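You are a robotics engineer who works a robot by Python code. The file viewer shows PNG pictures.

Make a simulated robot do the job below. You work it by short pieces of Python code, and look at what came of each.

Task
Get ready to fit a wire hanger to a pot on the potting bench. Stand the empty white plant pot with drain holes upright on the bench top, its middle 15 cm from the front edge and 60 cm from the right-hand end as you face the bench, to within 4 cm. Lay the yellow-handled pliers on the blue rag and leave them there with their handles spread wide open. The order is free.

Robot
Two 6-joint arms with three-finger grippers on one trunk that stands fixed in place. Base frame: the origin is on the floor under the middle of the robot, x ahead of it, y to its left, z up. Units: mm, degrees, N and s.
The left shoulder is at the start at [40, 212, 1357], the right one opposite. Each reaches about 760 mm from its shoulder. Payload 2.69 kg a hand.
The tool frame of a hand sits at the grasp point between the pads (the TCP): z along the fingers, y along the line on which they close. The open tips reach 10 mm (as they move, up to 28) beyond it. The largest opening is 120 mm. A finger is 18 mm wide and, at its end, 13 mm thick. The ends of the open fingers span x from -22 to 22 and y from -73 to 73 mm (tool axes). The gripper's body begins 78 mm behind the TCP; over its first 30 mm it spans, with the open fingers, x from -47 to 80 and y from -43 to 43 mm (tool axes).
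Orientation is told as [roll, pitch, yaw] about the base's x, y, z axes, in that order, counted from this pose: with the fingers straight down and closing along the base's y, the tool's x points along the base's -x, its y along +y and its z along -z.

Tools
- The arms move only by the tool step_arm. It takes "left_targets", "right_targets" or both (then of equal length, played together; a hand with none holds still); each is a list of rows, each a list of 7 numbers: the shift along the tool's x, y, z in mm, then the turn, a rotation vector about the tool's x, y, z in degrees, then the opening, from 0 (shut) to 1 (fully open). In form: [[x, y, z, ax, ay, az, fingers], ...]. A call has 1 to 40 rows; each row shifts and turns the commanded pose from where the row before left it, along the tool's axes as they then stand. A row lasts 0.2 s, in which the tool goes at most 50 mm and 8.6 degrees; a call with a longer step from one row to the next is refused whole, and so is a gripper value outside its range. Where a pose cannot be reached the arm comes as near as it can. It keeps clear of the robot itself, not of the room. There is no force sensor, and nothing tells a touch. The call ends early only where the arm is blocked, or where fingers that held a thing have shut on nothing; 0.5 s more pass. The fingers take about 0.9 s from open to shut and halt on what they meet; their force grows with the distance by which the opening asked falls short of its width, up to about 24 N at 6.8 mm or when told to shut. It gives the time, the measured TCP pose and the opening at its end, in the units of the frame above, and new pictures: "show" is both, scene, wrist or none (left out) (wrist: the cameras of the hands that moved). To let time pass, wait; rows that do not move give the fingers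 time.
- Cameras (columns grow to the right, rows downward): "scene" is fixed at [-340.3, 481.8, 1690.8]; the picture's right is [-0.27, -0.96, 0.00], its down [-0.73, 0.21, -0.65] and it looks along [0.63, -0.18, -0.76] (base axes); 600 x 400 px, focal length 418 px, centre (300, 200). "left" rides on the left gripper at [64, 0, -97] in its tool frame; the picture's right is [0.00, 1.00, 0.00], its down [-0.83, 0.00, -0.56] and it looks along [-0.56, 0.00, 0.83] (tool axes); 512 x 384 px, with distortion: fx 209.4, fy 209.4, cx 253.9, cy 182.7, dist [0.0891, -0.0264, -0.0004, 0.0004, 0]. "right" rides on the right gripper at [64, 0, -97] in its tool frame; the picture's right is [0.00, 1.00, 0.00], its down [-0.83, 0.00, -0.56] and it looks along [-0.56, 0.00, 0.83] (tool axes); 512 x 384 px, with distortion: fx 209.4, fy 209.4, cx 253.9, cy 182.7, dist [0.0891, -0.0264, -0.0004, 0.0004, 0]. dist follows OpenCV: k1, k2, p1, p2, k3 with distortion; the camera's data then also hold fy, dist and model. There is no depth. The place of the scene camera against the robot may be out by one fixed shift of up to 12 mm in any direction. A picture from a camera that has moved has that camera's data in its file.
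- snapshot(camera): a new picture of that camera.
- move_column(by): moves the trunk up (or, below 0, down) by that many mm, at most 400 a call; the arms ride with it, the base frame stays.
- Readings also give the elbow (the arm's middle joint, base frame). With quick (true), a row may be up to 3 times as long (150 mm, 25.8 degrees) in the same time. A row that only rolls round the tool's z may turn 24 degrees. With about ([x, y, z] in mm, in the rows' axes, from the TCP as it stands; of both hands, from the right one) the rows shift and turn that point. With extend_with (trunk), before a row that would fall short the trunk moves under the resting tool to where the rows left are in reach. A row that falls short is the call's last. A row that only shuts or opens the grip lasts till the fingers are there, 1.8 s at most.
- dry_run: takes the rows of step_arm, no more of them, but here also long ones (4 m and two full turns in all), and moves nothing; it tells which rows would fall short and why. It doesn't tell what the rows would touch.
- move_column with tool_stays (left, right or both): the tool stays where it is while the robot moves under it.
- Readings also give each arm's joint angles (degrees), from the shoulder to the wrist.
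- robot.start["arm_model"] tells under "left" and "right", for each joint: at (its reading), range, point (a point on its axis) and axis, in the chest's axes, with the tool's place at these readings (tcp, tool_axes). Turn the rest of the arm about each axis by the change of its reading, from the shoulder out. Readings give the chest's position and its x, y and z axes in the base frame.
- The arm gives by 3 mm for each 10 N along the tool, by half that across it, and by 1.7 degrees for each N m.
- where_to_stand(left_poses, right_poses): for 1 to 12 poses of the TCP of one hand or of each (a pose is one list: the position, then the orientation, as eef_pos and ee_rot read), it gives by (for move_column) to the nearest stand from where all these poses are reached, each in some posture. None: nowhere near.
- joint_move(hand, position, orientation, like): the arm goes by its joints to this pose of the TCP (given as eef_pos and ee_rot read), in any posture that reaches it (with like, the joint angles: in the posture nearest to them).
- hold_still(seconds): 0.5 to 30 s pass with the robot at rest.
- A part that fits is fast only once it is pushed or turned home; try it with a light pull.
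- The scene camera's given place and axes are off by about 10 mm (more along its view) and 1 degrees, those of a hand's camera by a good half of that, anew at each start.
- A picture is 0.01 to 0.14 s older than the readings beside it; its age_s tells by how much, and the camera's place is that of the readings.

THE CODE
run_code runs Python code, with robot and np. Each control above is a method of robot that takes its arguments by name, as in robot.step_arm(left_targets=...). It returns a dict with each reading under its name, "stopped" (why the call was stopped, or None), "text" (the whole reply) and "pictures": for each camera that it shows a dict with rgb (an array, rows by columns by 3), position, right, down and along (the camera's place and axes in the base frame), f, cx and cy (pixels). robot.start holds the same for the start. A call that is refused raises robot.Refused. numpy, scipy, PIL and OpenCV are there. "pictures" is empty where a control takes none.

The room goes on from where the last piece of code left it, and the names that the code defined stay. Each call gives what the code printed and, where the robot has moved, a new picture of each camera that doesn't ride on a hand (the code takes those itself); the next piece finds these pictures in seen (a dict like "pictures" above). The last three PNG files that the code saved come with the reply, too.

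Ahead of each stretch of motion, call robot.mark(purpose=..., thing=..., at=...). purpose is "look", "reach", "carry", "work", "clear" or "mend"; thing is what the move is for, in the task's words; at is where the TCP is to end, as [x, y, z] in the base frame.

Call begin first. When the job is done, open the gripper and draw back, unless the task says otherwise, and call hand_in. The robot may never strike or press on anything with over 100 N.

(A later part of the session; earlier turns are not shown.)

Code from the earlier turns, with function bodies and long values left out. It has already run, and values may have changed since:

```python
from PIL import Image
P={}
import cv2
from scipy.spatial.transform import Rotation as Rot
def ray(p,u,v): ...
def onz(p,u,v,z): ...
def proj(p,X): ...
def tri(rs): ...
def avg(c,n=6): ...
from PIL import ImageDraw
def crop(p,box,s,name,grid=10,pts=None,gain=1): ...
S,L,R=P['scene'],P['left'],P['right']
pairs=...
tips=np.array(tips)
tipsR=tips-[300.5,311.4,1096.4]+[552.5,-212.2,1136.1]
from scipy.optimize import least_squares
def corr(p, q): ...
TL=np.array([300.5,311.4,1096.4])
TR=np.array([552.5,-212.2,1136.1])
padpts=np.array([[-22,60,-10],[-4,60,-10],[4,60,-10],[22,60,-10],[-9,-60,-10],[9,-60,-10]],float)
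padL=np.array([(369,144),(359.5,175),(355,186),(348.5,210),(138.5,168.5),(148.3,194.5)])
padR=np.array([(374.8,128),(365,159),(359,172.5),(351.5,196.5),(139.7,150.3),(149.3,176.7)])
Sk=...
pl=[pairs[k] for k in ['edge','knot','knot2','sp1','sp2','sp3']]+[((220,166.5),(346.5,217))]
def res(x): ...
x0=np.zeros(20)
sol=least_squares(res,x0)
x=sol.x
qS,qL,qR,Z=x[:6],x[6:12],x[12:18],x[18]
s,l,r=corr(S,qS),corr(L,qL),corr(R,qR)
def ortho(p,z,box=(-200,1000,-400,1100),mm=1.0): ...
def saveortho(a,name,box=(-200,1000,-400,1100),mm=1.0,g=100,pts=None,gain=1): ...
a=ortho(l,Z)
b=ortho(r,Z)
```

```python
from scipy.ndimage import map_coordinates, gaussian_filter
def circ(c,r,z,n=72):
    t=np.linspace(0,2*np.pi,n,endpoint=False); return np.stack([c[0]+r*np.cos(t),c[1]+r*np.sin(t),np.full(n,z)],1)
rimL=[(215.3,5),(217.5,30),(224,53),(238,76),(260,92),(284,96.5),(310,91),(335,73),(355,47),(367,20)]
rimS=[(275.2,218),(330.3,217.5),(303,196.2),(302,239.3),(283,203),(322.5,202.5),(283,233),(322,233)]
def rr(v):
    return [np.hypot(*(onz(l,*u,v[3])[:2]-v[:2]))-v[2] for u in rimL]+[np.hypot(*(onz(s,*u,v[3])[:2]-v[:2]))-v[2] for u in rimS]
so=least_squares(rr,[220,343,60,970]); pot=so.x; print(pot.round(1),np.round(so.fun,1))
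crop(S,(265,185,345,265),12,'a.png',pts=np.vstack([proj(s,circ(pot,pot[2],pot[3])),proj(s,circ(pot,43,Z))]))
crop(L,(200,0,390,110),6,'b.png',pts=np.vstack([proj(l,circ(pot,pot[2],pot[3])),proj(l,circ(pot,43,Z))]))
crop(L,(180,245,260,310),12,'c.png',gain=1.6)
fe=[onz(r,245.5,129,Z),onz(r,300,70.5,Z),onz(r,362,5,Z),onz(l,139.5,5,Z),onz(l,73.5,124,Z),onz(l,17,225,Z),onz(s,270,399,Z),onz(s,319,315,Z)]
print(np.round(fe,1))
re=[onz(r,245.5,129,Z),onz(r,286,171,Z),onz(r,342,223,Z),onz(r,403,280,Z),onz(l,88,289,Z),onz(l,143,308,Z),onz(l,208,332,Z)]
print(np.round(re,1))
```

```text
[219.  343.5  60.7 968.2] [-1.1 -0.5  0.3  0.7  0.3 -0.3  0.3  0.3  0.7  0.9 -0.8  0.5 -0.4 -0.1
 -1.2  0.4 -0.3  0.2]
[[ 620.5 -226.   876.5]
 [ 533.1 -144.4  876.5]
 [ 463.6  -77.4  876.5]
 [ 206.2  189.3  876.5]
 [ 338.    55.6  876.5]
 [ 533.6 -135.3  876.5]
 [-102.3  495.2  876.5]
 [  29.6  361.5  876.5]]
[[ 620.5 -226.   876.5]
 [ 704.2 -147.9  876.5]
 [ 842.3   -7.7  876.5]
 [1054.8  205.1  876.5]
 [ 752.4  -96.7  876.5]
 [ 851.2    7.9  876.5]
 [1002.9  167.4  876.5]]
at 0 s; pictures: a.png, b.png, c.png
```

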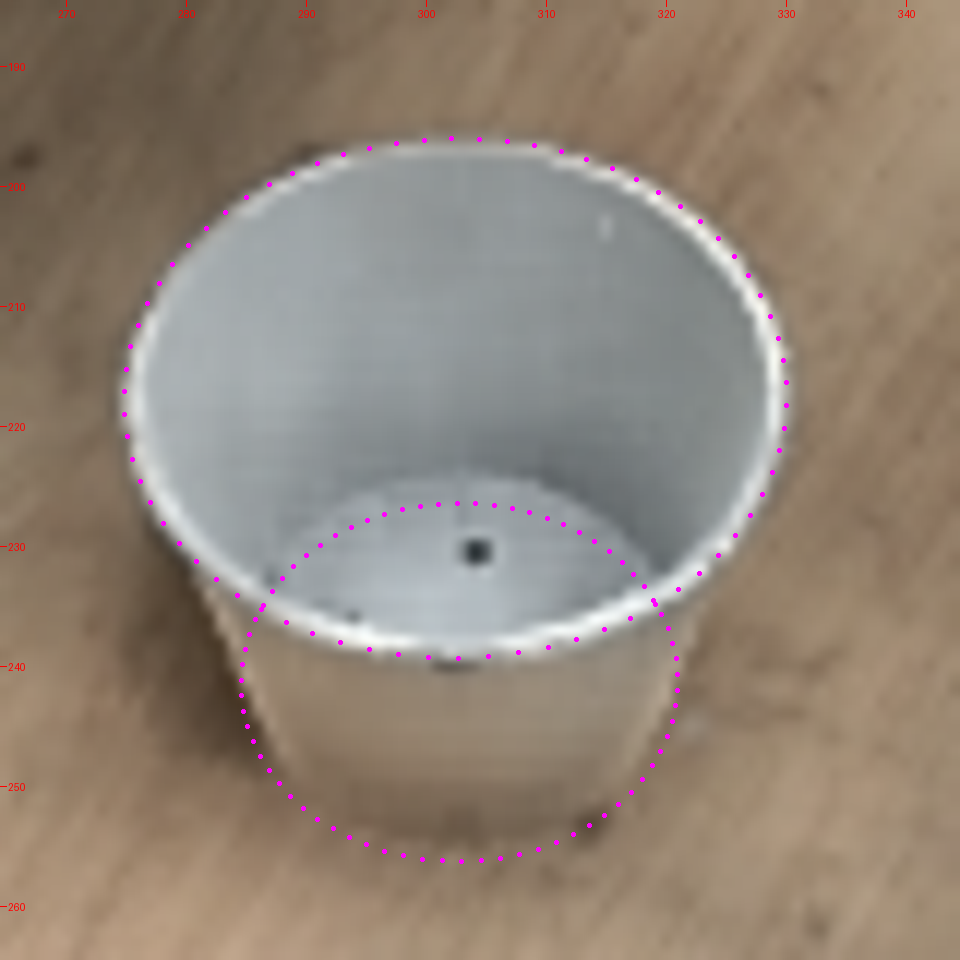

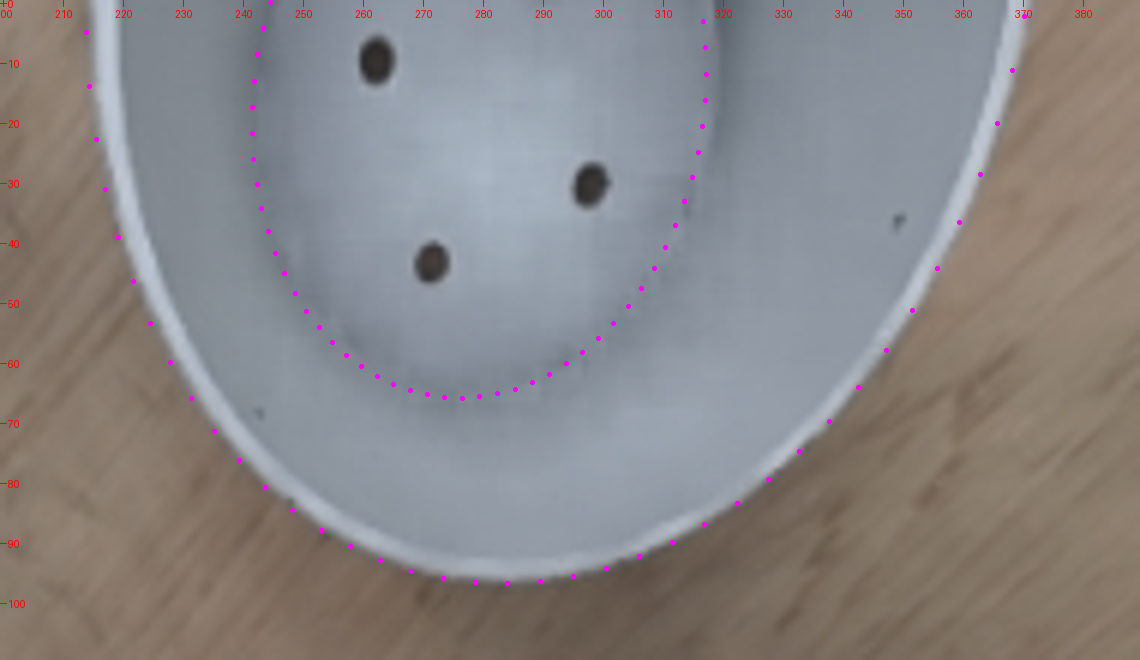

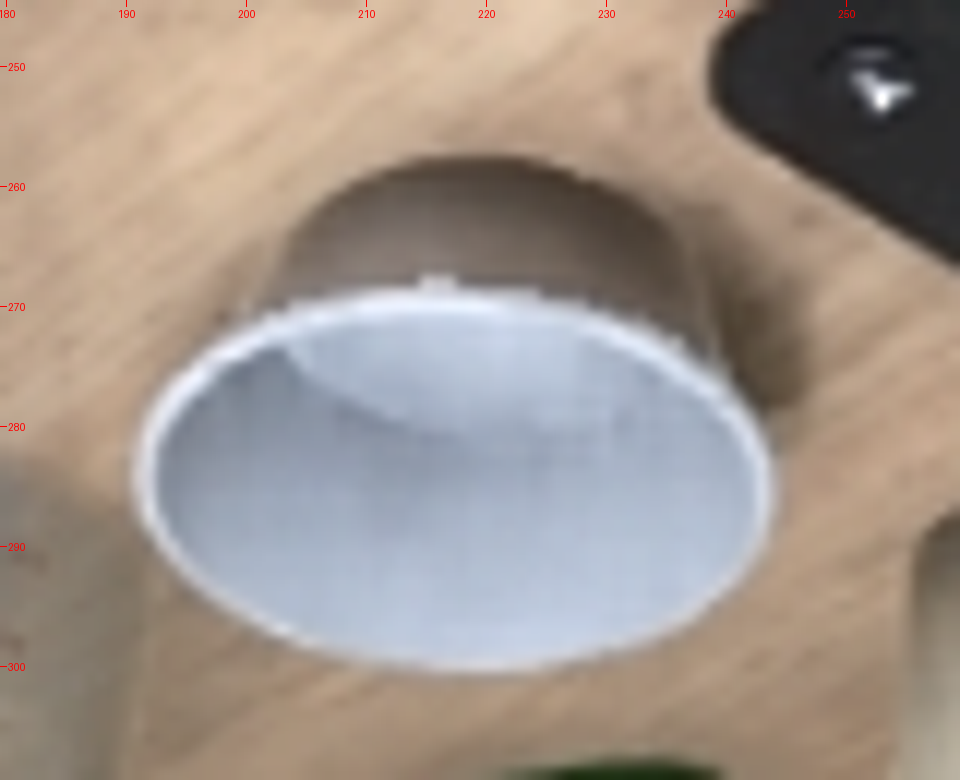

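```python
R0=np.diag([-1.,1,-1])
def Rm(rpy): return Rot.from_euler('xyz',rpy,degrees=True).as_matrix()@R0
def rpy(M): return Rot.from_matrix(M@R0.T).as_euler('xyz',degrees=True)
am=robot.start['arm_model']['left']; CH=np.array(robot.start['chest position'])
def fk(q,full=False):
    T=np.eye(4); pts=[]
    for i in range(7):
        a=np.array(am['axis'][i]); p=np.array(am['point'][i]); pts.append((T@np.r_[p,1])[:3]+CH)
        if np.linalg.norm(a)<.5: continue
        M=Rot.from_rotvec(a/np.linalg.norm(a)*np.radians(q[i]-am['at'][i])).as_matrix()
        A=np.eye(4);A[:3,:3]=M;A[:3,3]=p-M@p;T=T@A
    o=(T@np.r_[am['tcp'],1])[:3]+CH, T[:3,:3]@np.array(am['tool_axes']).T
    return (*o,pts) if full else o
def ik(p,M,q0):
    idx=[0,1,3,4,5,6]
    def f(v):
        q=np.zeros(7);q[idx]=v;a,B=fk(q); return np.r_[a-p,200*Rot.from_matrix(B@M.T).as_rotvec()]
    so=least_squares(f,np.array(q0)[idx],method='lm'); q=np.zeros(7);q[idx]=so.x; return q,np.abs(so.fun).max()
from scipy.spatial.transform import Slerp
def track(poses,q,p0,r0):
    p0=np.array(p0,float)
    for p,r_ in poses:
        sl=Slerp([0,1],Rot.from_matrix([Rm(r0),Rm(r_)])); Q=[]
        for t in np.linspace(0,1,9)[1:]:
            q,e=ik(p0+(np.array(p)-p0)*t,sl(t).as_matrix(),q);Q.append(q)
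        Q=np.array(Q); rg=np.array(am['range']); mg=np.minimum(Q-rg[:,0],rg[:,1]-Q).min(0)
        print(p,r_,q.round(0),'err',round(e,1),'margin',np.delete(mg,2).min().round(0),'elbow',fk(q,True)[2][3].round(0))
        p0,r0=np.array(p,float),r_
st=robot.start
for name,ps in {'+side':[([219,401,963],[-11,0,0]),([302,361,963],[-11,0,0]),([302,375,1040],[-11,0,0])],'-side':[([219,286,963],[11,0,0]),([302,246,963],[11,0,0])],'-side45':[([260,303,963],[11,0,45]),([343,262,963],[11,0,45])]}.items():
    print(name); track(ps+[([462,545,1000],[0,0,82]),([462,545,905],[0,0,82]),([0,610,905],[0,0,90]),([0,610,905],[0,0,135])],st['left_joint angles'],st['left_eef_pos'],st['left_ee_rot'])
```

```text
+side
[219, 401, 963] [-11, 0, 0] [-44.  90.   0. 112.  84. -46.  20.] err 3.8 margin 12.0 elbow [  60.  506. 1337.]
[302, 361, 963] [-11, 0, 0] [ -1.  48.   0. 105.  60. -97.  13.] err 0.0 margin 18.0 elbow [  64.  430. 1160.]
[302, 375, 1040] [-11, 0, 0] [  1.  63.   0. 112.  75. -97.  21.] err 0.0 margin 18.0 elbow [  71.  473. 1223.]
[462, 545, 1000] [0, 0, 82] [ 65.  37.   0.  12.  15. -79.  46.] err 7.4 margin 9.0 elbow [ 264.  389. 1283.]
[462, 545, 905] [0, 0, 82] [ 53.  34.   0.  12.  21. -65.  46.] err 19.1 margin 10.0 elbow [ 251.  378. 1234.]
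[0, 610, 905] [0, 0, 90] [-100.   90.    0.   69.  206.  -24.  -25.] err 5.8 margin -42.0 elbow [  35.  506. 1329.]
[0, 610, 905] [0, 0, 135] [-100.   90.    0.   69.  207.  -24.   20.] err 5.8 margin -43.0 elbow [  35.  506. 1329.]
-side
[219, 286, 963] [11, 0, 0] [-77. 167.   0. 137.  22. -39. 149.] err 0.0 margin -20.0 elbow [ 325.  279. 1392.]
[302, 246, 963] [11, 0, 0] [-72. 182.   0. 120.  40. -16. 143.] err 0.0 margin -35.0 elbow [ 328.  200. 1418.]
[462, 545, 1000] [0, 0, 82] [-102.  143.    0.   12.  187.  -66.   43.] err 7.4 margin -36.0 elbow [ 264.  389. 1283.]
[462, 545, 905] [0, 0, 82] [-114.  146.    0.   12.  196.  -52.   42.] err 19.1 margin -48.0 elbow [ 251.  378. 1234.]
[0, 610, 905] [0, 0, 90] [-100.   90.    0.   69.  206.  -24.  -25.] err 5.8 margin -50.0 elbow [  35.  506. 1329.]
[0, 610, 905] [0, 0, 135] [-100.   90.    0.   69.  207.  -24.   20.] err 5.8 margin -43.0 elbow [  35.  506. 1329.]
-side45
[260, 303, 963] [11, 0, 45] [-72. 161.   0. 122.  60. -18. 149.] err 0.0 margin -14.0 elbow [ 313.  306. 1416.]
[343, 262, 963] [11, 0, 45] [-73. 176.   0. 103. 139. -15.  81.] err 0.0 margin -29.0 elbow [ 328.  234. 1416.]
[462, 545, 1000] [0, 0, 82] [-102.  143.    0.   12.  187.  -66.   43.] err 7.4 margin -36.0 elbow [ 264.  389. 1283.]
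[462, 545, 905] [0, 0, 82] [-114.  146.    0.   12.  196.  -52.   42.] err 19.1 margin -48.0 elbow [ 251.  378. 1234.]
[0, 610, 905] [0, 0, 90] [-100.   90.    0.   69.  206.  -24.  -25.] err 5.8 margin -50.0 elbow [  35.  506. 1329.]
[0, 610, 905] [0, 0, 135] [-100.   90.    0.   69.  207.  -24.   20.] err 5.8 margin -43.0 elbow [  35.  506. 1329.]
at 0 s; pictures: none, as the robot has not moved
```

```python
rg=np.array(am['range'])
def wrist(q): return fk(q,True)[2][5]
def ikw(w,q0):
    def f(v): return wrist([v[0],v[1],0,v[2],0,0,0])-w
    so=least_squares(f,q0,bounds=([-66,-23,20],[170,89,144])); return so.x,np.abs(so.fun).max()
for y in (600,630,660,690,720):
    row=[]
    for x_ in (-50,0,50,100,150,200):
        ok=[z for z in range(890,1080,10) if ikw(np.array([x_,y,z+220-10.]),[-20,60,60])[1]<.3]
        row.append((min(ok),max(ok)) if ok else None)
    print(y,row)
for u in [(10,287),(0,295),(30,358),(17,350),(0,337)]:
    o,d=ray(l,*u); print(u,[(o+d*(xx-o[0])/d[0]).round(0) for xx in (600,650,700)])
for u in [(313,123),(405,100),(281,193),(320,226),(360,232),(441,141),(304,165),(360,125)]:
    print(u,[onz(r,*u,z).round(0) for z in (970,1000,1030,1060)])
crop(L,(0,260,80,384),8,'a.png',gain=1.6)
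```

```text
600 [None, None, None, (890, 900), (890, 920), (890, 950)]
630 [None, (890, 890), (890, 900), (890, 910), (890, 940), (890, 970)]
660 [(890, 910), (890, 910), (890, 920), (890, 940), (890, 960), (910, 1000)]
690 [(930, 950), (920, 950), (910, 950), (920, 970), (940, 1000), (970, 1060)]
720 [(1010, 1010), (990, 1000), (990, 1000), (1000, 1020), (1030, 1060), None]
(10, 287) [array([ 600., -112.,  960.]), array([ 650., -170.,  929.]), array([ 700., -228.,  898.])]
(0, 295) [array([ 600., -115.,  974.]), array([ 650., -174.,  945.]), array([ 700., -232.,  916.])]
(30, 358) [array([ 600.,    9., 1063.]), array([ 650.,  -33., 1046.]), array([ 700.,  -75., 1029.])]
(17, 350) [array([ 600.,  -17., 1054.]), array([ 650.,  -62., 1035.]), array([ 700., -108., 1017.])]
(0, 337) [array([ 600.,  -56., 1037.]), array([ 650., -107., 1017.]), array([ 700., -157.,  996.])]
(313, 123) [array([ 579., -138.,  970.]), array([ 570., -147., 1000.]), array([ 560., -155., 1030.]), array([ 550., -164., 1060.])]
(405, 100) [array([554., -39., 970.]), array([ 547.,  -59., 1000.]), array([ 540.,  -79., 1030.]), array([ 534.,  -99., 1060.])]
(281, 193) [array([ 688., -169.,  970.]), array([ 666., -174., 1000.]), array([ 644., -179., 1030.]), array([ 621., -184., 1060.])]
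(320, 226) [array([758., -97., 970.]), array([ 728., -110., 1000.]), array([ 698., -124., 1030.]), array([ 667., -137., 1060.])]
(360, 232) [array([771., -27., 970.]), array([ 739.,  -48., 1000.]), array([ 707.,  -69., 1030.]), array([ 676.,  -91., 1060.])]
(441, 141) [array([604.,  25., 970.]), array([ 592.,   -2., 1000.]), array([ 579.,  -30., 1030.]), array([ 566.,  -57., 1060.])]
(304, 165) [array([ 639., -141.,  970.]), array([ 622., -149., 1000.]), array([ 606., -157., 1030.]), array([ 589., -165., 1060.])]
(360, 125) [array([582., -80., 970.]), array([ 572.,  -96., 1000.]), array([ 562., -111., 1030.]), array([ 552., -126., 1060.])]
at 0 s; pictures: a.png
```

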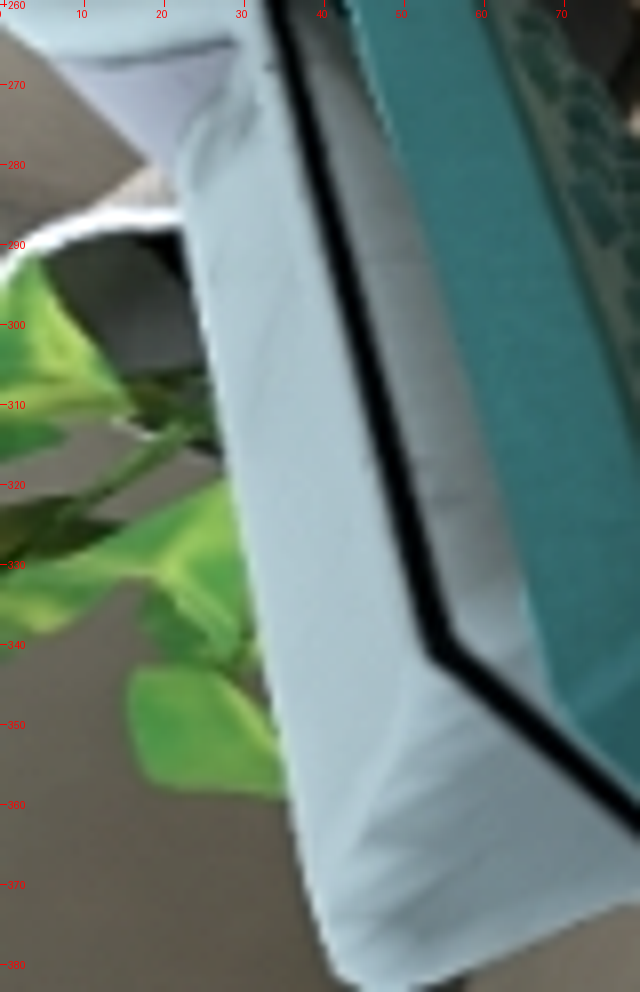

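```python
q0=np.array(st['left_joint angles'])
goal=np.array([301.8,303.4])
def potpose(c,phi,side,up=0):
    u=np.array([np.cos(np.radians(phi)),np.sin(np.radians(phi)),0])
    r_=[11,0,phi+90] if side<0 else [-11,0,phi-90]
    p=np.r_[c[:2],964]+u*(56.5 if side<0 else 58.3)
    return p-Rm(r_)[:,2]*up,r_
for phi,side in [(-60,-1),(-45,-1),(-30,-1),(-10,-1),(20,-1),(45,1),(70,1)]:
    p,r_=potpose(pot,phi,side,60)
    q,e=ik(p,Rm(r_),[0,50,0,110,60,-80,30+r_[2]])
    path=np.array([fk(q0+(q-q0)*t)[0] for t in np.linspace(0,1,7)])
    print(phi,side,p.round(0),q.round(0),round(e,1)); print(path.round(0).tolist())
    a=[potpose(pot,phi,side),potpose(goal,phi,side),potpose(goal,phi,side,55)]
    track([(list(b.round(0)),c) for b,c in a]+[([440,505,1020],[0,-8,82])],q,p,r_)
print(Rm([0,-8,82])[:,2])
```

```text
-60 -1 [ 253.  285. 1023.] [   6.   14.    0.  134.    8. -146.   34.] 0.0
[[300.0, 311.0, 1097.0], [289.0, 363.0, 1092.0], [285.0, 399.0, 1076.0], [286.0, 416.0, 1055.0], [284.0, 406.0, 1035.0], [273.0, 364.0, 1021.0], [253.0, 285.0, 1023.0]]
[np.float64(247.0), np.float64(295.0), np.float64(964.0)] [11, 0, 30] [  -3.   16.    0.  127.    8. -130.   35.] err 0.0 margin -29.0 elbow [  55.  291. 1073.]
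[np.float64(330.0), np.float64(254.0), np.float64(964.0)] [11, 0, 30] [  13.    1.    0.  109.  -11. -127.   24.] err 0.0 margin -15.0 elbow [ 134.  219. 1077.]
[np.float64(335.0), np.float64(245.0), np.float64(1018.0)] [11, 0, 30] [  19.   -1.    0.  114.  -16. -138.   19.] err 0.0 margin -23.0 elbow [ 164.  207. 1089.]
[440, 505, 1020] [0, -8, 82] [  41.   37.    0.   60.   21. -102.   62.] err 0.0 margin -22.0 elbow [ 215.  389. 1198.]
-45 -1 [ 267.  295. 1023.] [  10.   19.    0.  128.   17. -145.   54.] 0.0
[[300.0, 311.0, 1097.0], [293.0, 365.0, 1096.0], [290.0, 405.0, 1083.0], [288.0, 424.0, 1061.0], [285.0, 415.0, 1038.0], [279.0, 372.0, 1021.0], [267.0, 295.0, 1023.0]]
[np.float64(259.0), np.float64(304.0), np.float64(964.0)] [11, 0, 45] [   1.   19.    0.  122.   14. -130.   52.] err 0.0 margin -28.0 elbow [  73.  307. 1080.]
[np.float64(342.0), np.float64(263.0), np.float64(964.0)] [11, 0, 45] [  17.    5.    0.  103.   -5. -128.   41.] err 0.0 margin -15.0 elbow [ 151.  235. 1085.]
[np.float64(349.0), np.float64(256.0), np.float64(1018.0)] [11, 0, 45] [  23.    3.    0.  108.   -8. -139.   38.] err 0.0 margin -24.0 elbow [ 181.  229. 1098.]
[440, 505, 1020] [0, -8, 82] [  41.   37.    0.   60.   21. -102.   62.] err 0.0 margin -21.0 elbow [ 215.  389. 1198.]
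-30 -1 [ 278.  310. 1023.] [  12.   24.    0.  123.   28. -142.   74.] 0.0
[[300.0, 311.0, 1097.0], [298.0, 367.0, 1100.0], [294.0, 408.0, 1090.0], [290.0, 429.0, 1068.0], [286.0, 421.0, 1043.0], [283.0, 381.0, 1023.0], [278.0, 310.0, 1023.0]]
[np.float64(268.0), np.float64(315.0), np.float64(964.0)] [11, 0, 60] [   3.   23.    0.  117.   22. -129.   69.] err 0.0 margin -25.0 elbow [  84.  327. 1089.]
[np.float64(351.0), np.float64(275.0), np.float64(964.0)] [11, 0, 60] [  20.    8.    0.   99.    2. -127.   58.] err 0.0 margin -15.0 elbow [ 164.  255. 1093.]
[np.float64(360.0), np.float64(270.0), np.float64(1018.0)] [11, 0, 60] [  26.    8.    0.  103.    1. -138.   57.] err 0.0 margin -23.0 elbow [ 192.  252. 1107.]
[440, 505, 1020] [0, -8, 82] [  41.   37.    0.   60.   21. -102.   62.] err 0.0 margin -20.0 elbow [ 215.  389. 1198.]
-10 -1 [ 286.  332. 1023.] [  13.   32.    0.  117.   41. -136.   98.] 0.0
[[300.0, 311.0, 1097.0], [303.0, 366.0, 1105.0], [299.0, 410.0, 1098.0], [293.0, 433.0, 1079.0], [287.0, 428.0, 1052.0], [286.0, 394.0, 1029.0], [286.0, 332.0, 1023.0]]
[np.float64(275.0), np.float64(334.0), np.float64(964.0)] [11, 0, 80] [   5.   30.    0.  112.   33. -125.   92.] err 0.0 margin -19.0 elbow [  90.  358. 1106.]
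[np.float64(357.0), np.float64(294.0), np.float64(964.0)] [11, 0, 80] [  22.   14.    0.   94.   12. -126.   80.] err 0.0 margin -12.0 elbow [ 171.  284. 1102.]
[np.float64(368.0), np.float64(292.0), np.float64(1018.0)] [11, 0, 80] [  28.   14.    0.   97.   13. -136.   81.] err 0.0 margin -21.0 elbow [ 198.  285. 1119.]
[440, 505, 1020] [0, -8, 82] [  41.   37.    0.   60.   21. -102.   62.] err 0.0 margin -18.0 elbow [ 215.  389. 1198.]
20 -1 [ 283.  367. 1023.] [   9.   47.    0.  111.   59. -122.  130.] 0.0
[[300.0, 311.0, 1097.0], [308.0, 362.0, 1107.0], [305.0, 404.0, 1105.0], [297.0, 429.0, 1091.0], [288.0, 433.0, 1066.0], [283.0, 411.0, 1041.0], [283.0, 367.0, 1023.0]]
[np.float64(272.0), np.float64(363.0), np.float64(964.0)] [11, 0, 110] [   2.   41.    0.  107.   50. -114.  124.] err 0.0 margin -6.0 elbow [  76.  407. 1138.]
[np.float64(355.0), np.float64(323.0), np.float64(964.0)] [11, 0, 110] [  21.   23.    0.   91.   28. -122.  112.] err 0.0 margin -7.0 elbow [ 163.  328. 1115.]
[np.float64(365.0), np.float64(326.0), np.float64(1018.0)] [11, 0, 110] [  27.   25.    0.   94.   31. -131.  115.] err 0.0 margin -16.0 elbow [ 187.  336. 1133.]
[440, 505, 1020] [0, -8, 82] [  41.   37.    0.   60.   21. -102.   62.] err 0.0 margin -14.0 elbow [ 215.  389. 1198.]
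45 1 [ 268.  393. 1023.] [  -2.   63.    0.  110.   74. -102.  -25.] 0.0
[[300.0, 311.0, 1097.0], [308.0, 353.0, 1105.0], [306.0, 389.0, 1103.0], [298.0, 414.0, 1092.0], [287.0, 425.0, 1073.0], [276.0, 418.0, 1048.0], [268.0, 393.0, 1023.0]]
[np.float64(260.0), np.float64(385.0), np.float64(964.0)] [-11, 0, -45] [  -5.   53.    0.  106.   62. -100.  -31.] err 0.0 margin 13.0 elbow [  51.  447. 1179.]
[np.float64(343.0), np.float64(345.0), np.float64(964.0)] [-11, 0, -45] [  17.   32.    0.   93.   41. -116.  -40.] err 0.0 margin -1.0 elbow [ 139.  366. 1125.]
[np.float64(350.0), np.float64(352.0), np.float64(1018.0)] [-11, 0, -45] [  22.   35.    0.   96.   47. -124.  -36.] err 0.0 margin -9.0 elbow [ 157.  381. 1145.]
[440, 505, 1020] [0, -8, 82] [  41.   37.    0.   60.   21. -102.   62.] err 0.0 margin -5.0 elbow [ 215.  389. 1198.]
70 1 [ 243.  409. 1023.] [-28.  90.   0. 111.  92. -66.  -2.] 7.0
[[300.0, 311.0, 1097.0], [304.0, 336.0, 1093.0], [302.0, 359.0, 1086.0], [295.0, 379.0, 1075.0], [284.0, 395.0, 1060.0], [268.0, 405.0, 1041.0], [249.0, 407.0, 1020.0]]
[np.float64(239.0), np.float64(398.0), np.float64(964.0)] [-11, 0, -20] [-58. 111.   0. 109. 101. -29.  -2.] err 0.0 margin 8.0 elbow [ 144.  486. 1389.]
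[np.float64(322.0), np.float64(358.0), np.float64(964.0)] [-11, 0, -20] [-70. 139.   0.  99. 156. -18. -34.] err 0.0 margin -4.0 elbow [ 259.  403. 1408.]
[np.float64(325.0), np.float64(368.0), np.float64(1018.0)] [-11, 0, -20] [-57. 133.   0. 103. 138. -28. -20.] err 0.0 margin -2.0 elbow [ 223.  427. 1444.]
[440, 505, 1020] [0, -8, 82] [-74. 143.   0.  60. 156. -39.  64.] err 0.0 margin -8.0 elbow [ 273.  389. 1393.]
[ 0.01936915  0.13781868 -0.99026807]
at 0 s; pictures: none, as the robot has not moved
```

```python
AX=[np.array(a)/max(np.linalg.norm(a),1e-9) for a in am['axis']]; AT=np.array(am['at']); T0=np.array(am['tool_axes']).T
def rv(a,deg):
    t=np.radians(deg);K=np.array([[0,-a[2],a[1]],[a[2],0,-a[0]],[-a[1],a[0],0]]);return np.eye(3)+np.sin(t)*K+(1-np.cos(t))*K@K
def ang(a,u,v):
    u=u-a*(a@u);v=v-a*(a@v);return np.degrees(np.arctan2(a@np.cross(u,v),u@v))
wrap=lambda a:(a+180)%360-180
def aik(p,M,br=1,wf=-1,dz=0):
    w=np.array(p)-220.4*M[:,2]-np.array([40.4,212.4,1356.6+dz])
    c=(w@w-294.5**2-240.5**2)/(2*294.5*240.5)
    if abs(c)>1: return None
    e=np.arccos(c)+np.arctan2(27.8,293.2); q4=np.degrees(e)+6.63
    U=293.2+240.5*np.cos(e);N=27.8+240.5*np.sin(e)
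    if abs(w[1])>U: return None
    q2=np.arcsin(w[1]/U); q2=q2 if br>0 else np.pi-q2
    q1=np.degrees(np.arctan2(w[0],-w[2])-np.arctan2(N,U*np.cos(q2))); q2=np.degrees(q2)
    A=rv(AX[0],q1-AT[0])@rv(AX[1],q2-AT[1])@rv(AX[3],q4-AT[3]); B=A.T@M
    q6=wf*np.degrees(np.arccos(np.clip(-AX[4]@B[:,2],-1,1)))
    C=rv(AX[5],q6-AT[5]); d5=ang(AX[4],C@T0[:,2],B[:,2]); D=(rv(AX[4],d5)@C).T@B
    d7=ang(AX[6],T0[:,0],D[:,0])
    return np.array([q1,q2,0,q4,wrap(AT[4]+d5),q6,wrap(AT[6]+d7)])
def marg(q):
    if q is None: return -99
    return min(np.delete(np.minimum(q-rg[:,0],rg[:,1]-q),2).min(),abs(q[1]-90)-8,abs(q[5])-8,q[3]-20)
print(aik(TL,R0,-1).round(1))
def potM(phi,side,pitch):
    M=Rm([11,0,phi+90] if side<0 else [-11,0,phi-90]); return M@rv([0,1,0],pitch)
def potP(c,phi,side):
    u=np.array([np.cos(np.radians(phi)),np.sin(np.radians(phi)),0]); return np.r_[c[:2],964]+u*(56.5 if side<0 else 58.3)
out=[]
for br in (1,-1):
  for dz in (0,-50):
    for phi in range(-180,180,15):
      for side in (1,-1):
        for pitch in (-30,-15,0,15,30):
            M=potM(phi,side,pitch); a=potP(pot,phi,side);b=potP(goal,phi,side); up=-potM(phi,side,0)[:,2]*50
            Q=[aik(p,M,br,-1,dz) for p in (a+up,a,(a+b+up)/2,b,b+up)]
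            m=min(marg(q) for q in Q)
            if m>0: out.append((round(m),br,dz,phi,side,pitch,Q[0].round().tolist(),Q[-1].round().tolist()))
out.sort(reverse=True)
for br in (1,-1):
  for dz in (0,-50):
    for o in [o for o in out if o[1]==br and o[2]==dz][:12]: print(o)
```

```text
[-38.  142.4   0.  129.6 100.5 -29.3  52.6]
(9, 1, 0, 15, -1, 30, [-8.0, 66.0, 0.0, 97.0, 97.0, -84.0, 112.0], [19.0, 41.0, 0.0, 86.0, 73.0, -106.0, 114.0])
(8, 1, 0, 15, 1, -30, [-7.0, 65.0, 0.0, 97.0, 96.0, -85.0, -68.0], [19.0, 41.0, 0.0, 85.0, 73.0, -107.0, -66.0])
(4, 1, 0, 30, 1, -15, [-11.0, 70.0, 0.0, 107.0, 86.0, -83.0, -45.0], [18.0, 40.0, 0.0, 95.0, 61.0, -111.0, -48.0])
(4, 1, 0, 30, -1, 15, [-11.0, 70.0, 0.0, 107.0, 86.0, -82.0, 136.0], [18.0, 40.0, 0.0, 95.0, 62.0, -111.0, 132.0])
(3, 1, 0, -45, 1, 30, [-10.0, -9.0, 0.0, 141.0, -39.0, -108.0, -161.0], [5.0, -19.0, 0.0, 123.0, -48.0, -103.0, -161.0])
(3, 1, 0, -45, -1, -30, [-10.0, -9.0, 0.0, 141.0, -38.0, -108.0, 19.0], [5.0, -19.0, 0.0, 123.0, -48.0, -103.0, 19.0])
(3, 1, -50, 15, 1, -30, [-12.0, 79.0, 0.0, 102.0, 109.0, -78.0, -66.0], [23.0, 45.0, 0.0, 91.0, 79.0, -111.0, -58.0])
(2, 1, -50, 15, -1, 30, [-14.0, 80.0, 0.0, 103.0, 110.0, -76.0, 113.0], [22.0, 45.0, 0.0, 91.0, 80.0, -111.0, 122.0])
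(2, -1, -50, 45, 1, 0, [-33.0, 109.0, 0.0, 114.0, 105.0, -56.0, -24.0], [-52.0, 143.0, 0.0, 100.0, 148.0, -37.0, -46.0])
(2, -1, -50, 45, -1, 0, [-32.0, 109.0, 0.0, 114.0, 105.0, -57.0, 157.0], [-52.0, 143.0, 0.0, 101.0, 148.0, -37.0, 135.0])
(1, -1, -50, 75, 1, 15, [-36.0, 111.0, 0.0, 110.0, 110.0, -63.0, 0.0], [-55.0, 142.0, 0.0, 96.0, 147.0, -48.0, -18.0])
at 0 s; pictures: none, as the robot has not moved
```

```python
def potP(c,phi):
    u=np.array([np.cos(np.radians(phi)),np.sin(np.radians(phi)),0]); return np.r_[c[:2],961]+u*54.5
for phi,pitch in [(15,30),(20,25),(20,30),(15,35),(25,25),(10,35)]:
    M=potM(phi,-1,pitch); a=potP(pot,phi);b=potP(goal,phi); up=-potM(phi,-1,0)[:,2]*55
    Q=[aik(p,M) for p in (a+up,a,(a+b+up*.8)/2,b,b+up)]
    print(phi,pitch,[round(marg(q)) for q in Q],[q.round().tolist() for q in (Q[0],Q[-1]) if q is not None])
print('pliers')
for dz in (-50,-60):
  for pitch,roll in [(-8,0),(-10,0),(-8,-2),(-6,-3)]:
    M=Rm([roll,pitch,82]); q=aik([459,535,907],M,dz=dz); print(dz,pitch,roll,M[:,2].round(2),None if q is None else q.round())
print('rag')
for yaw,c in [(180,(35,635)),(200,(35,650)),(225,(25,660))]:
  for pitch in (0,-4,-9):
    M=Rm([0,pitch,yaw]); ok=[z for z in range(880,1000,5) if marg(aik([*c,z],M,dz=10))>-3]
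    q=aik([*c,905],M,dz=10)
    print(yaw,c,pitch,(min(ok),max(ok)) if ok else None,None if q is None else q.round())
```

```text
15 30 [16, 25, 19, 14, 9] [[-9.0, 66.0, 0.0, 98.0, 97.0, -83.0, 112.0], [19.0, 42.0, 0.0, 86.0, 74.0, -106.0, 115.0]]
20 25 [13, 23, 20, 14, 8] [[-11.0, 69.0, 0.0, 102.0, 95.0, -80.0, 120.0], [18.0, 42.0, 0.0, 90.0, 70.0, -107.0, 121.0]]
20 30 [10, 22, 25, 18, 13] [[-15.0, 72.0, 0.0, 99.0, 102.0, -74.0, 114.0], [16.0, 44.0, 0.0, 88.0, 77.0, -102.0, 119.0]]
15 35 [15, 24, 22, 17, 12] [[-11.0, 67.0, 0.0, 94.0, 104.0, -81.0, 107.0], [17.0, 43.0, 0.0, 84.0, 80.0, -103.0, 112.0]]
25 25 [6, 20, 25, 18, 12] [[-19.0, 76.0, 0.0, 103.0, 100.0, -70.0, 122.0], [15.0, 45.0, 0.0, 92.0, 73.0, -103.0, 126.0]]
10 35 [19, 27, 17, 13, 8] [[-5.0, 63.0, 0.0, 93.0, 99.0, -89.0, 105.0], [20.0, 41.0, 0.0, 81.0, 77.0, -107.0, 108.0]]
pliers
-50 -8 0 [ 0.02  0.14 -0.99] None
-50 -10 0 [ 0.02  0.17 -0.98] [ 56.  33.   0.  19.  10. -74.  53.]
-50 -8 -2 [ 0.05  0.13 -0.99] [ 54.  34.   0.  21.  14. -75.  51.]
-50 -6 -3 [ 0.07  0.1  -0.99] None
-60 -8 0 [ 0.02  0.14 -0.99] None
-60 -10 0 [ 0.02  0.17 -0.98] [ 53.  33.   0.  27.  11. -79.  54.]
-60 -8 -2 [ 0.05  0.13 -0.99] [ 52.  35.   0.  28.  15. -79.  52.]
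-60 -6 -3 [ 0.07  0.1  -0.99] [ 54.  35.   0.  24.  17. -77.  50.]
rag
180 (35, 635) 0 (880, 900) [-70.  78.   0.  61. 139. -31. 114.]
180 (35, 635) -4 (880, 905) [-65.  78.   0.  61. 125. -35. 125.]
180 (35, 635) -9 (880, 915) [-58.  76.   0.  60. 110. -43. 135.]
200 (35, 650) 0 (880, 915) [-60.  74.   0.  54. 129. -39. 136.]
200 (35, 650) -4 (880, 920) [-52.  72.   0.  51. 117. -46. 141.]
200 (35, 650) -9 (880, 935) [-41.  70.   0.  46. 104. -56. 145.]
225 (25, 660) 0 (880, 920) [-55.  71.   0.  48. 126. -43. 157.]
225 (25, 660) -4 (880, 935) [-44.  69.   0.  41. 115. -53. 158.]
225 (25, 660) -9 (900, 955) [-24.  65.   0.  25.  98. -67. 154.]
at 0 s; pictures: none, as the robot has not moved
```

```python
phi,pitch=17,30
Mp=potM(phi,-1,pitch); wallup=-potM(phi,-1,0)[:,2]; gp=potP(pot,phi); pre=gp+58*wallup
q=aik(pre,Mp); print(pre,rpy(Mp),q.round(1))
tp=np.array([[x_,y_,10] for x_,y_ in [(22,60),(-22,60),(22,73),(-22,73),(9,-73),(-9,-73)]])
for t in np.linspace(0,1,9):
    p,M=fk(q0+(q-q0)*t); print(p.round(),rpy(M).round(),(tp@M.T+p)[:,2].min().round())
print(robot.where_to_stand(left_poses=[[*pre,*rpy(Mp)],[*gp,*rpy(Mp)],[*potP(goal,phi),*rpy(Mp)]])['text'])
print(robot.where_to_stand(left_poses=[[459,535,907,0,-10,82]])['text'])
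print(robot.where_to_stand(left_poses=[[35,650,905,0,-10,-160],[35,650,930,0,-10,-160]])['text'])
```

```text
[ 281.65611196  362.68499384 1017.93437664] [ 12.65044288  29.39407063 113.28656126] [-10.9  69.    0.   98.5  99.8 -79.9 112.8]
[ 300.  311. 1097.] [ 0. -0. -0.] 1087.0
[ 313.  337. 1101.] [-1. -2. 15.] 1088.0
[ 319.  361. 1101.] [-4. -2. 30.] 1086.0
[ 319.  381. 1097.] [-6.  0. 45.] 1079.0
[ 314.  395. 1087.] [-7.  5. 59.] 1066.0
[ 307.  401. 1073.] [-7. 11. 73.] 1051.0
[ 298.  398. 1055.] [-3. 17. 86.] 1035.0
[ 289.  385. 1036.] [  3.  24. 100.] 1020.0
[ 282.  363. 1018.] [ 13.  29. 113.] 991.0
by: 0.0
by: -200.0
by: None
at 0 s; pictures: scene
```

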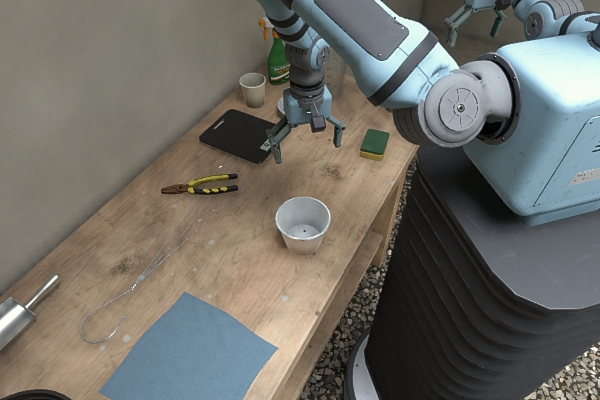

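```python
def wts(p,r_):
    return robot.where_to_stand(left_poses=[[*map(float,p),*map(float,wrap(np.array(r_)))]])['by']
for p,r_ in [([459,535,907],[0,-10,82]),([459,535,907],[0,-15,82]),([459,535,907],[-3,-12,82]),([459,535,907],[0,-20,82]),([459,535,907],[0,-25,82]),([459,535,907],[0,-30,82]),
   ([35,650,905],[0,-10,200]),([35,650,930],[0,-10,200]),([35,650,905],[0,0,200]),([35,630,905],[0,-10,180]),([35,630,905],[0,-20,180]),([35,630,930],[0,-20,180]),([60,630,905],[0,-10,180]),([60,630,930],[0,-10,180]),([60,630,905],[0,0,180]),([60,630,905],[0,-10,0]),([60,630,905],[0,10,0]),([35,630,930],[0,-30,180])]:
    b=wts(p,r_); q=aik(p,Rm(r_),dz=b or 0); print(p,r_,b,None if q is None else q.round())
```

```text
[459, 535, 907] [0, -10, 82] -200.0 [  57.   38.    0.   52.   13. -108.   55.]
[459, 535, 907] [0, -15, 82] -200.0 [  53.   37.    0.   59.   10. -108.   57.]
[459, 535, 907] [-3, -12, 82] -200.0 [  52.   40.    0.   60.   17. -108.   57.]
[459, 535, 907] [0, -20, 82] -200.0 [  50.   36.    0.   65.    7. -108.   58.]
[459, 535, 907] [0, -25, 82] -200.0 [  47.   35.    0.   70.    2. -108.   59.]
[459, 535, 907] [0, -30, 82] -200.0 [  44.   34.    0.   74.   -3. -107.   60.]
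[35, 650, 905] [0, -10, 200] None [-45.  72.   0.  48. 107. -56. 146.]
[35, 650, 930] [0, -10, 200] 0.0 [-71.  85.   0.  55. 137. -45. 139.]
[35, 650, 905] [0, 0, 200] 0.0 [-68.  78.   0.  57. 141. -35. 131.]
[35, 630, 905] [0, -10, 180] 0.0 [-70.  83.   0.  65. 123. -36. 134.]
[35, 630, 905] [0, -20, 180] 0.0 [-45.  73.   0.  60.  89. -61. 147.]
[35, 630, 930] [0, -20, 180] None None
[60, 630, 905] [0, -10, 180] 0.0 [-58.  80.   0.  64. 109. -44. 141.]
[60, 630, 930] [0, -10, 180] None None
[60, 630, 905] [0, 0, 180] None None
[60, 630, 905] [0, -10, 0] None [ -86.   85.    0.   65. -166.  -26. -107.]
[60, 630, 905] [0, 10, 0] 0.0 [-58.  80.   0.  64. 109. -44. -39.]
[35, 630, 930] [0, -30, 180] 0.0 [-34.  72.   0.  59.  76. -77. 150.]
at 0 s; pictures: scene
```

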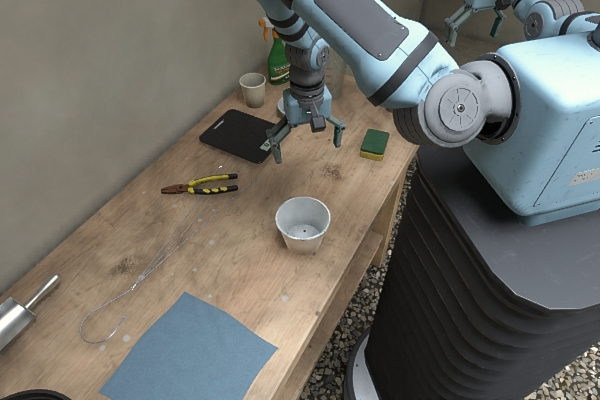

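```python
robot.mark(purpose='reach',thing='empty white plant pot with drain holes',at=gp.round().tolist())
last=robot.joint_move(hand='left',position=pre.tolist(),orientation=rpy(Mp).tolist(),like=aik(pre,Mp).tolist())
print(last['text'])
L1=avg('left'); l1=corr(L1,qL)
crop(L1,(0,0,512,384),3,'a.png',grid=20,gain=1.2,pts=proj(l1,circ(pot,pot[2],pot[3])))
```

```text
t: 2.1
left_eef_pos: [281.8, 363.3, 1018.5]
left_ee_rot: [12.8, 29.6, 113.4]
left_opening: 119.9
left_joint angles: [-10.5, 68.6, 0.0, 98.0, 99.8, -80.2, 112.5]
left_elbow: [49.5, 484.3, 1246.1]
right_eef_pos: [552.8, -212.2, 1135.9]
right_ee_rot: [0.0, 0.0, 0.1]
right_opening: 120.2
right_joint angles: [69.6, 0.0, 0.0, 45.4, 0.0, -115.1, 0.0]
right_elbow: [324.4, -212.3, 1281.0]
trunk travel left (down, up): [-484.0, 14.0]
chest position: [0.8, 0.5, 1356.4]
chest axes: [[1.0, 0.0, -0.0003], [0.0, 1.0, 0.0], [0.0003, 0.0, 1.0]]
at 2 s; pictures: scene, a.png
```

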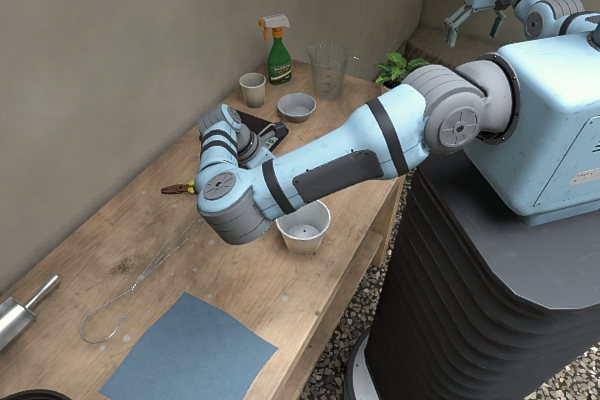

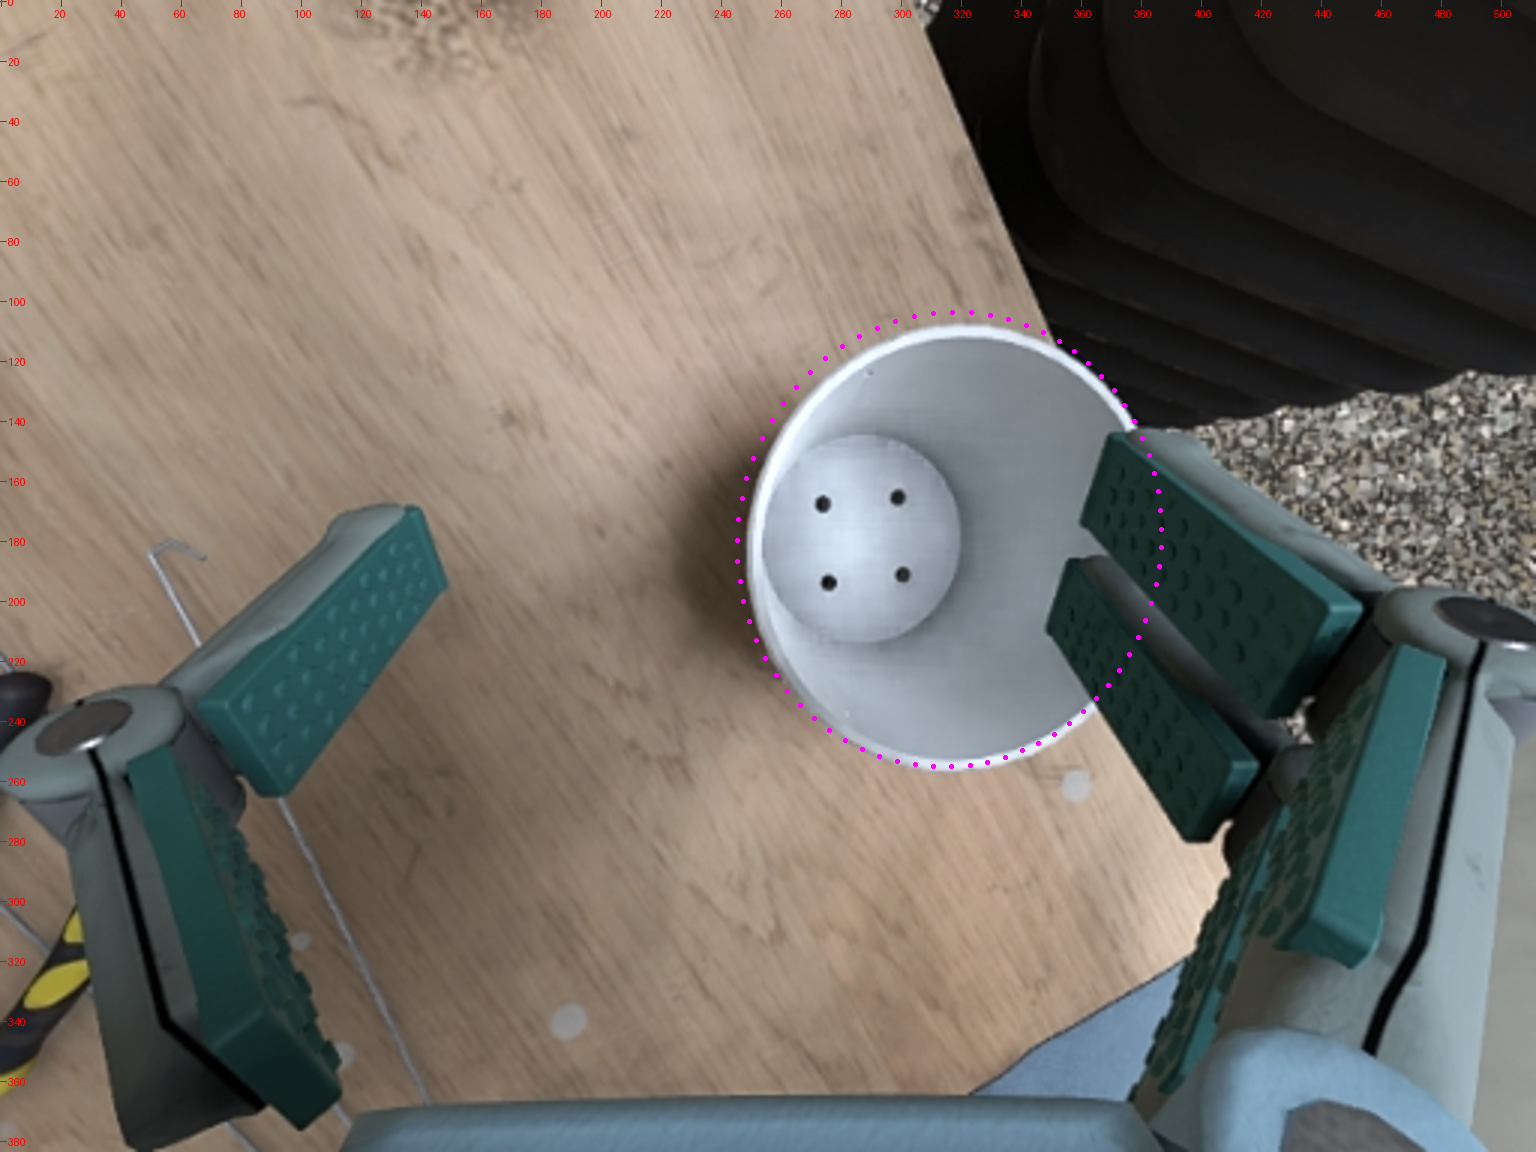

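```python
S1=avg('scene')
def woodmask(a):
    f=cv2.GaussianBlur(a,(0,0),1.5).astype(float); r_,g,b=f[...,0],f[...,1],f[...,2]
    return (r_>g*1.04)&(g>b*1.03)&(r_>55)&(g<b*1.6)&(r_<g*1.45)
def match(pa,pb,z,box=(-150,650,-50,900),w=22,sr=9,step=30,thr=.6):
    A,B=ortho(pa,z,box),ortho(pb,z,box); x0,x1,y0,y1=box
    Y,X=np.meshgrid(np.arange(y1,y0,-1.),np.arange(x1,x0,-1.)); on=(X+Y>402)&(X+Y<1200)
    m=woodmask(A)&woodmask(B)&on
    hp=lambda a:(lambda g:(cv2.GaussianBlur(g,(0,0),1.3)-cv2.GaussianBlur(g,(0,0),5)))(np.log(a.astype(np.float32).mean(2)+5))
    a,b=hp(A),hp(B); out=[]
    for i in range(w+sr,a.shape[0]-w-sr,step):
        for j in range(w+sr,a.shape[1]-w-sr,step):
            if m[i-w-6:i+w+7,j-w-6:j+w+7].mean()<.995: continue
            c=cv2.matchTemplate(b[i-w-sr:i+w+sr+1,j-w-sr:j+w+sr+1],a[i-w:i+w+1,j-w:j+w+1],cv2.TM_CCOEFF_NORMED)
            k=np.unravel_index(c.argmax(),c.shape)
            if c[k]<thr or min(k)==0 or max(k)==2*sr: continue
            n=c[k[0]-1:k[0]+2,k[1]-1:k[1]+2]
            g=np.array([n[2,1]-n[0,1],n[1,2]-n[1,0]])/2; h=(n[2,2]+n[0,0]-n[0,2]-n[2,0])/4
            H=np.array([[n[2,1]+n[0,1]-2*n[1,1],h],[h,n[1,2]+n[1,0]-2*n[1,1]]])
            if np.linalg.eigvalsh(H).max()>-.008: continue
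            d=np.array(k)-sr-np.linalg.solve(H,g)
            out.append((proj(pa,[x1-i,y1-j,z])[0],proj(pb,[x1-i-d[0],y1-j-d[1],z])[0]))
    return out
views={'S':('S',S),'S1':('S',S1),'L':('L',L),'L1':('L',L1),'R':('R',R)}
def cv_(n,x):
    k,p=views[n]; i={'S':0,'L':6,'R':12}[k]; return corr(p,x[i:i+6])
def rays(p,uv):
    uv=np.array(uv,float)
    if 'dist' in p:
        K=np.array([[p['f'],0,p['cx']],[0,p['fy'],p['cy']],[0,0,1]])
        n=cv2.undistortPointsIter(uv[:,None],K,np.array(p['dist']),None,None,(3,100,1e-9))[:,0]
    else: n=(uv-[p['cx'],p['cy']])/p['f']
    return n[:,:1]*p['right']+n[:,1:]*p['down']+p['along']
def onzs(p,uv,z):
    d=rays(p,uv); return p['position']+d*((z-p['position'][2])/d[:,2:])
MM={}
def addm(a,b,**k):
    m=match(cv_(a,x),cv_(b,x),x[18],**k); print(a,b,len(m))
    if m: MM[a,b]=np.array(m)
def res2(v):
    out=[res(v)]
    for (a,b),m in MM.items():
        out.append(((onzs(cv_(a,v),m[:,0],v[18])-onzs(cv_(b,v),m[:,1],v[18]))[:,:2]/1.5).ravel())
    return np.concatenate(out)
def ba():
    global x,qS,qL,qR,Z,s,l,r
    sol=least_squares(res2,x,loss='soft_l1'); x=sol.x
    np.set_printoptions(suppress=True)
    print(x.round(2)); print(np.sqrt(np.diag(np.linalg.inv(sol.jac.T@sol.jac))).round(2),'median',np.median(abs(sol.fun[67:]))*1.5)
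    qS,qL,qR,Z=x[:6],x[6:12],x[12:18],x[18]; s,l,r=corr(S,qS),corr(L,qL),corr(R,qR)
for a,b in [('L','L1'),('S','L'),('S','L1'),('S1','L')]: addm(a,b)
addm('S1','R',box=(400,800,-250,250))
ba()
l1=corr(L1,qL)
rim1=[(248.5,185),(322,107.3),(316,256.3),(268,132),(263.5,230.5),(360,120),(355,243)]
def rr(v): return [np.hypot(*(onz(c,*u,v[3])[:2]-v[:2]))-v[2] for c,U in ((l,rimL),(s,rimS),(l1,rim1)) for u in U]
so=least_squares(rr,pot); pot=so.x; print(pot.round(1),np.round(so.fun,1))
for a,b in [((271.5,43.3),(273.8,167.5)),((298,30),(275.8,193.7)),((262.3,9.5),(298.8,165.3))]: print(tri([ray(l,*a),ray(l1,*b)]))
crop(L1,(220,90,400,270),6,'a.png',pts=np.vstack([proj(l1,circ(pot,pot[2],pot[3])),proj(l1,circ(pot,41,Z+5))]))
crop(S1,(260,10,440,140),6,'b.png',gain=1.2)
```

```text
L L1 35
S L 72
S L1 39
S1 L 14
S1 R 0
[ -8.87   3.06   1.14   0.19  -0.86  -0.05   0.78  -3.83   3.86   0.42
   0.32  -0.04   0.4    2.76   6.82  -0.12   0.03  -0.09 874.3   -1.26]
[2.73 2.49 3.09 0.13 0.14 0.12 0.62 0.79 1.04 0.11 0.11 0.13 1.3  1.39
 1.5  0.5  0.47 0.37 1.68 1.43] median 0.1600752151661453
[216.9 342.6  60.9 966.2] [-0.9 -0.4  0.4  0.8  0.3 -0.3  0.4  0.4  0.9  1.2 -0.8  0.5 -0.4 -0.1
 -1.2  0.5 -0.2  0.2 -0.3 -0.4 -0.1 -0.5  0.3  0.4 -0.7]
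(array([236.50405086, 333.88457343, 885.8067815 ]), [0.3, 0.3])
(array([224.80508036, 363.18967076, 885.50964146]), [0.5, 0.5])
(array([207.30154343, 322.32234165, 885.9142558 ]), [0.4, 0.4])
at 2 s; pictures: a.png, b.png
```

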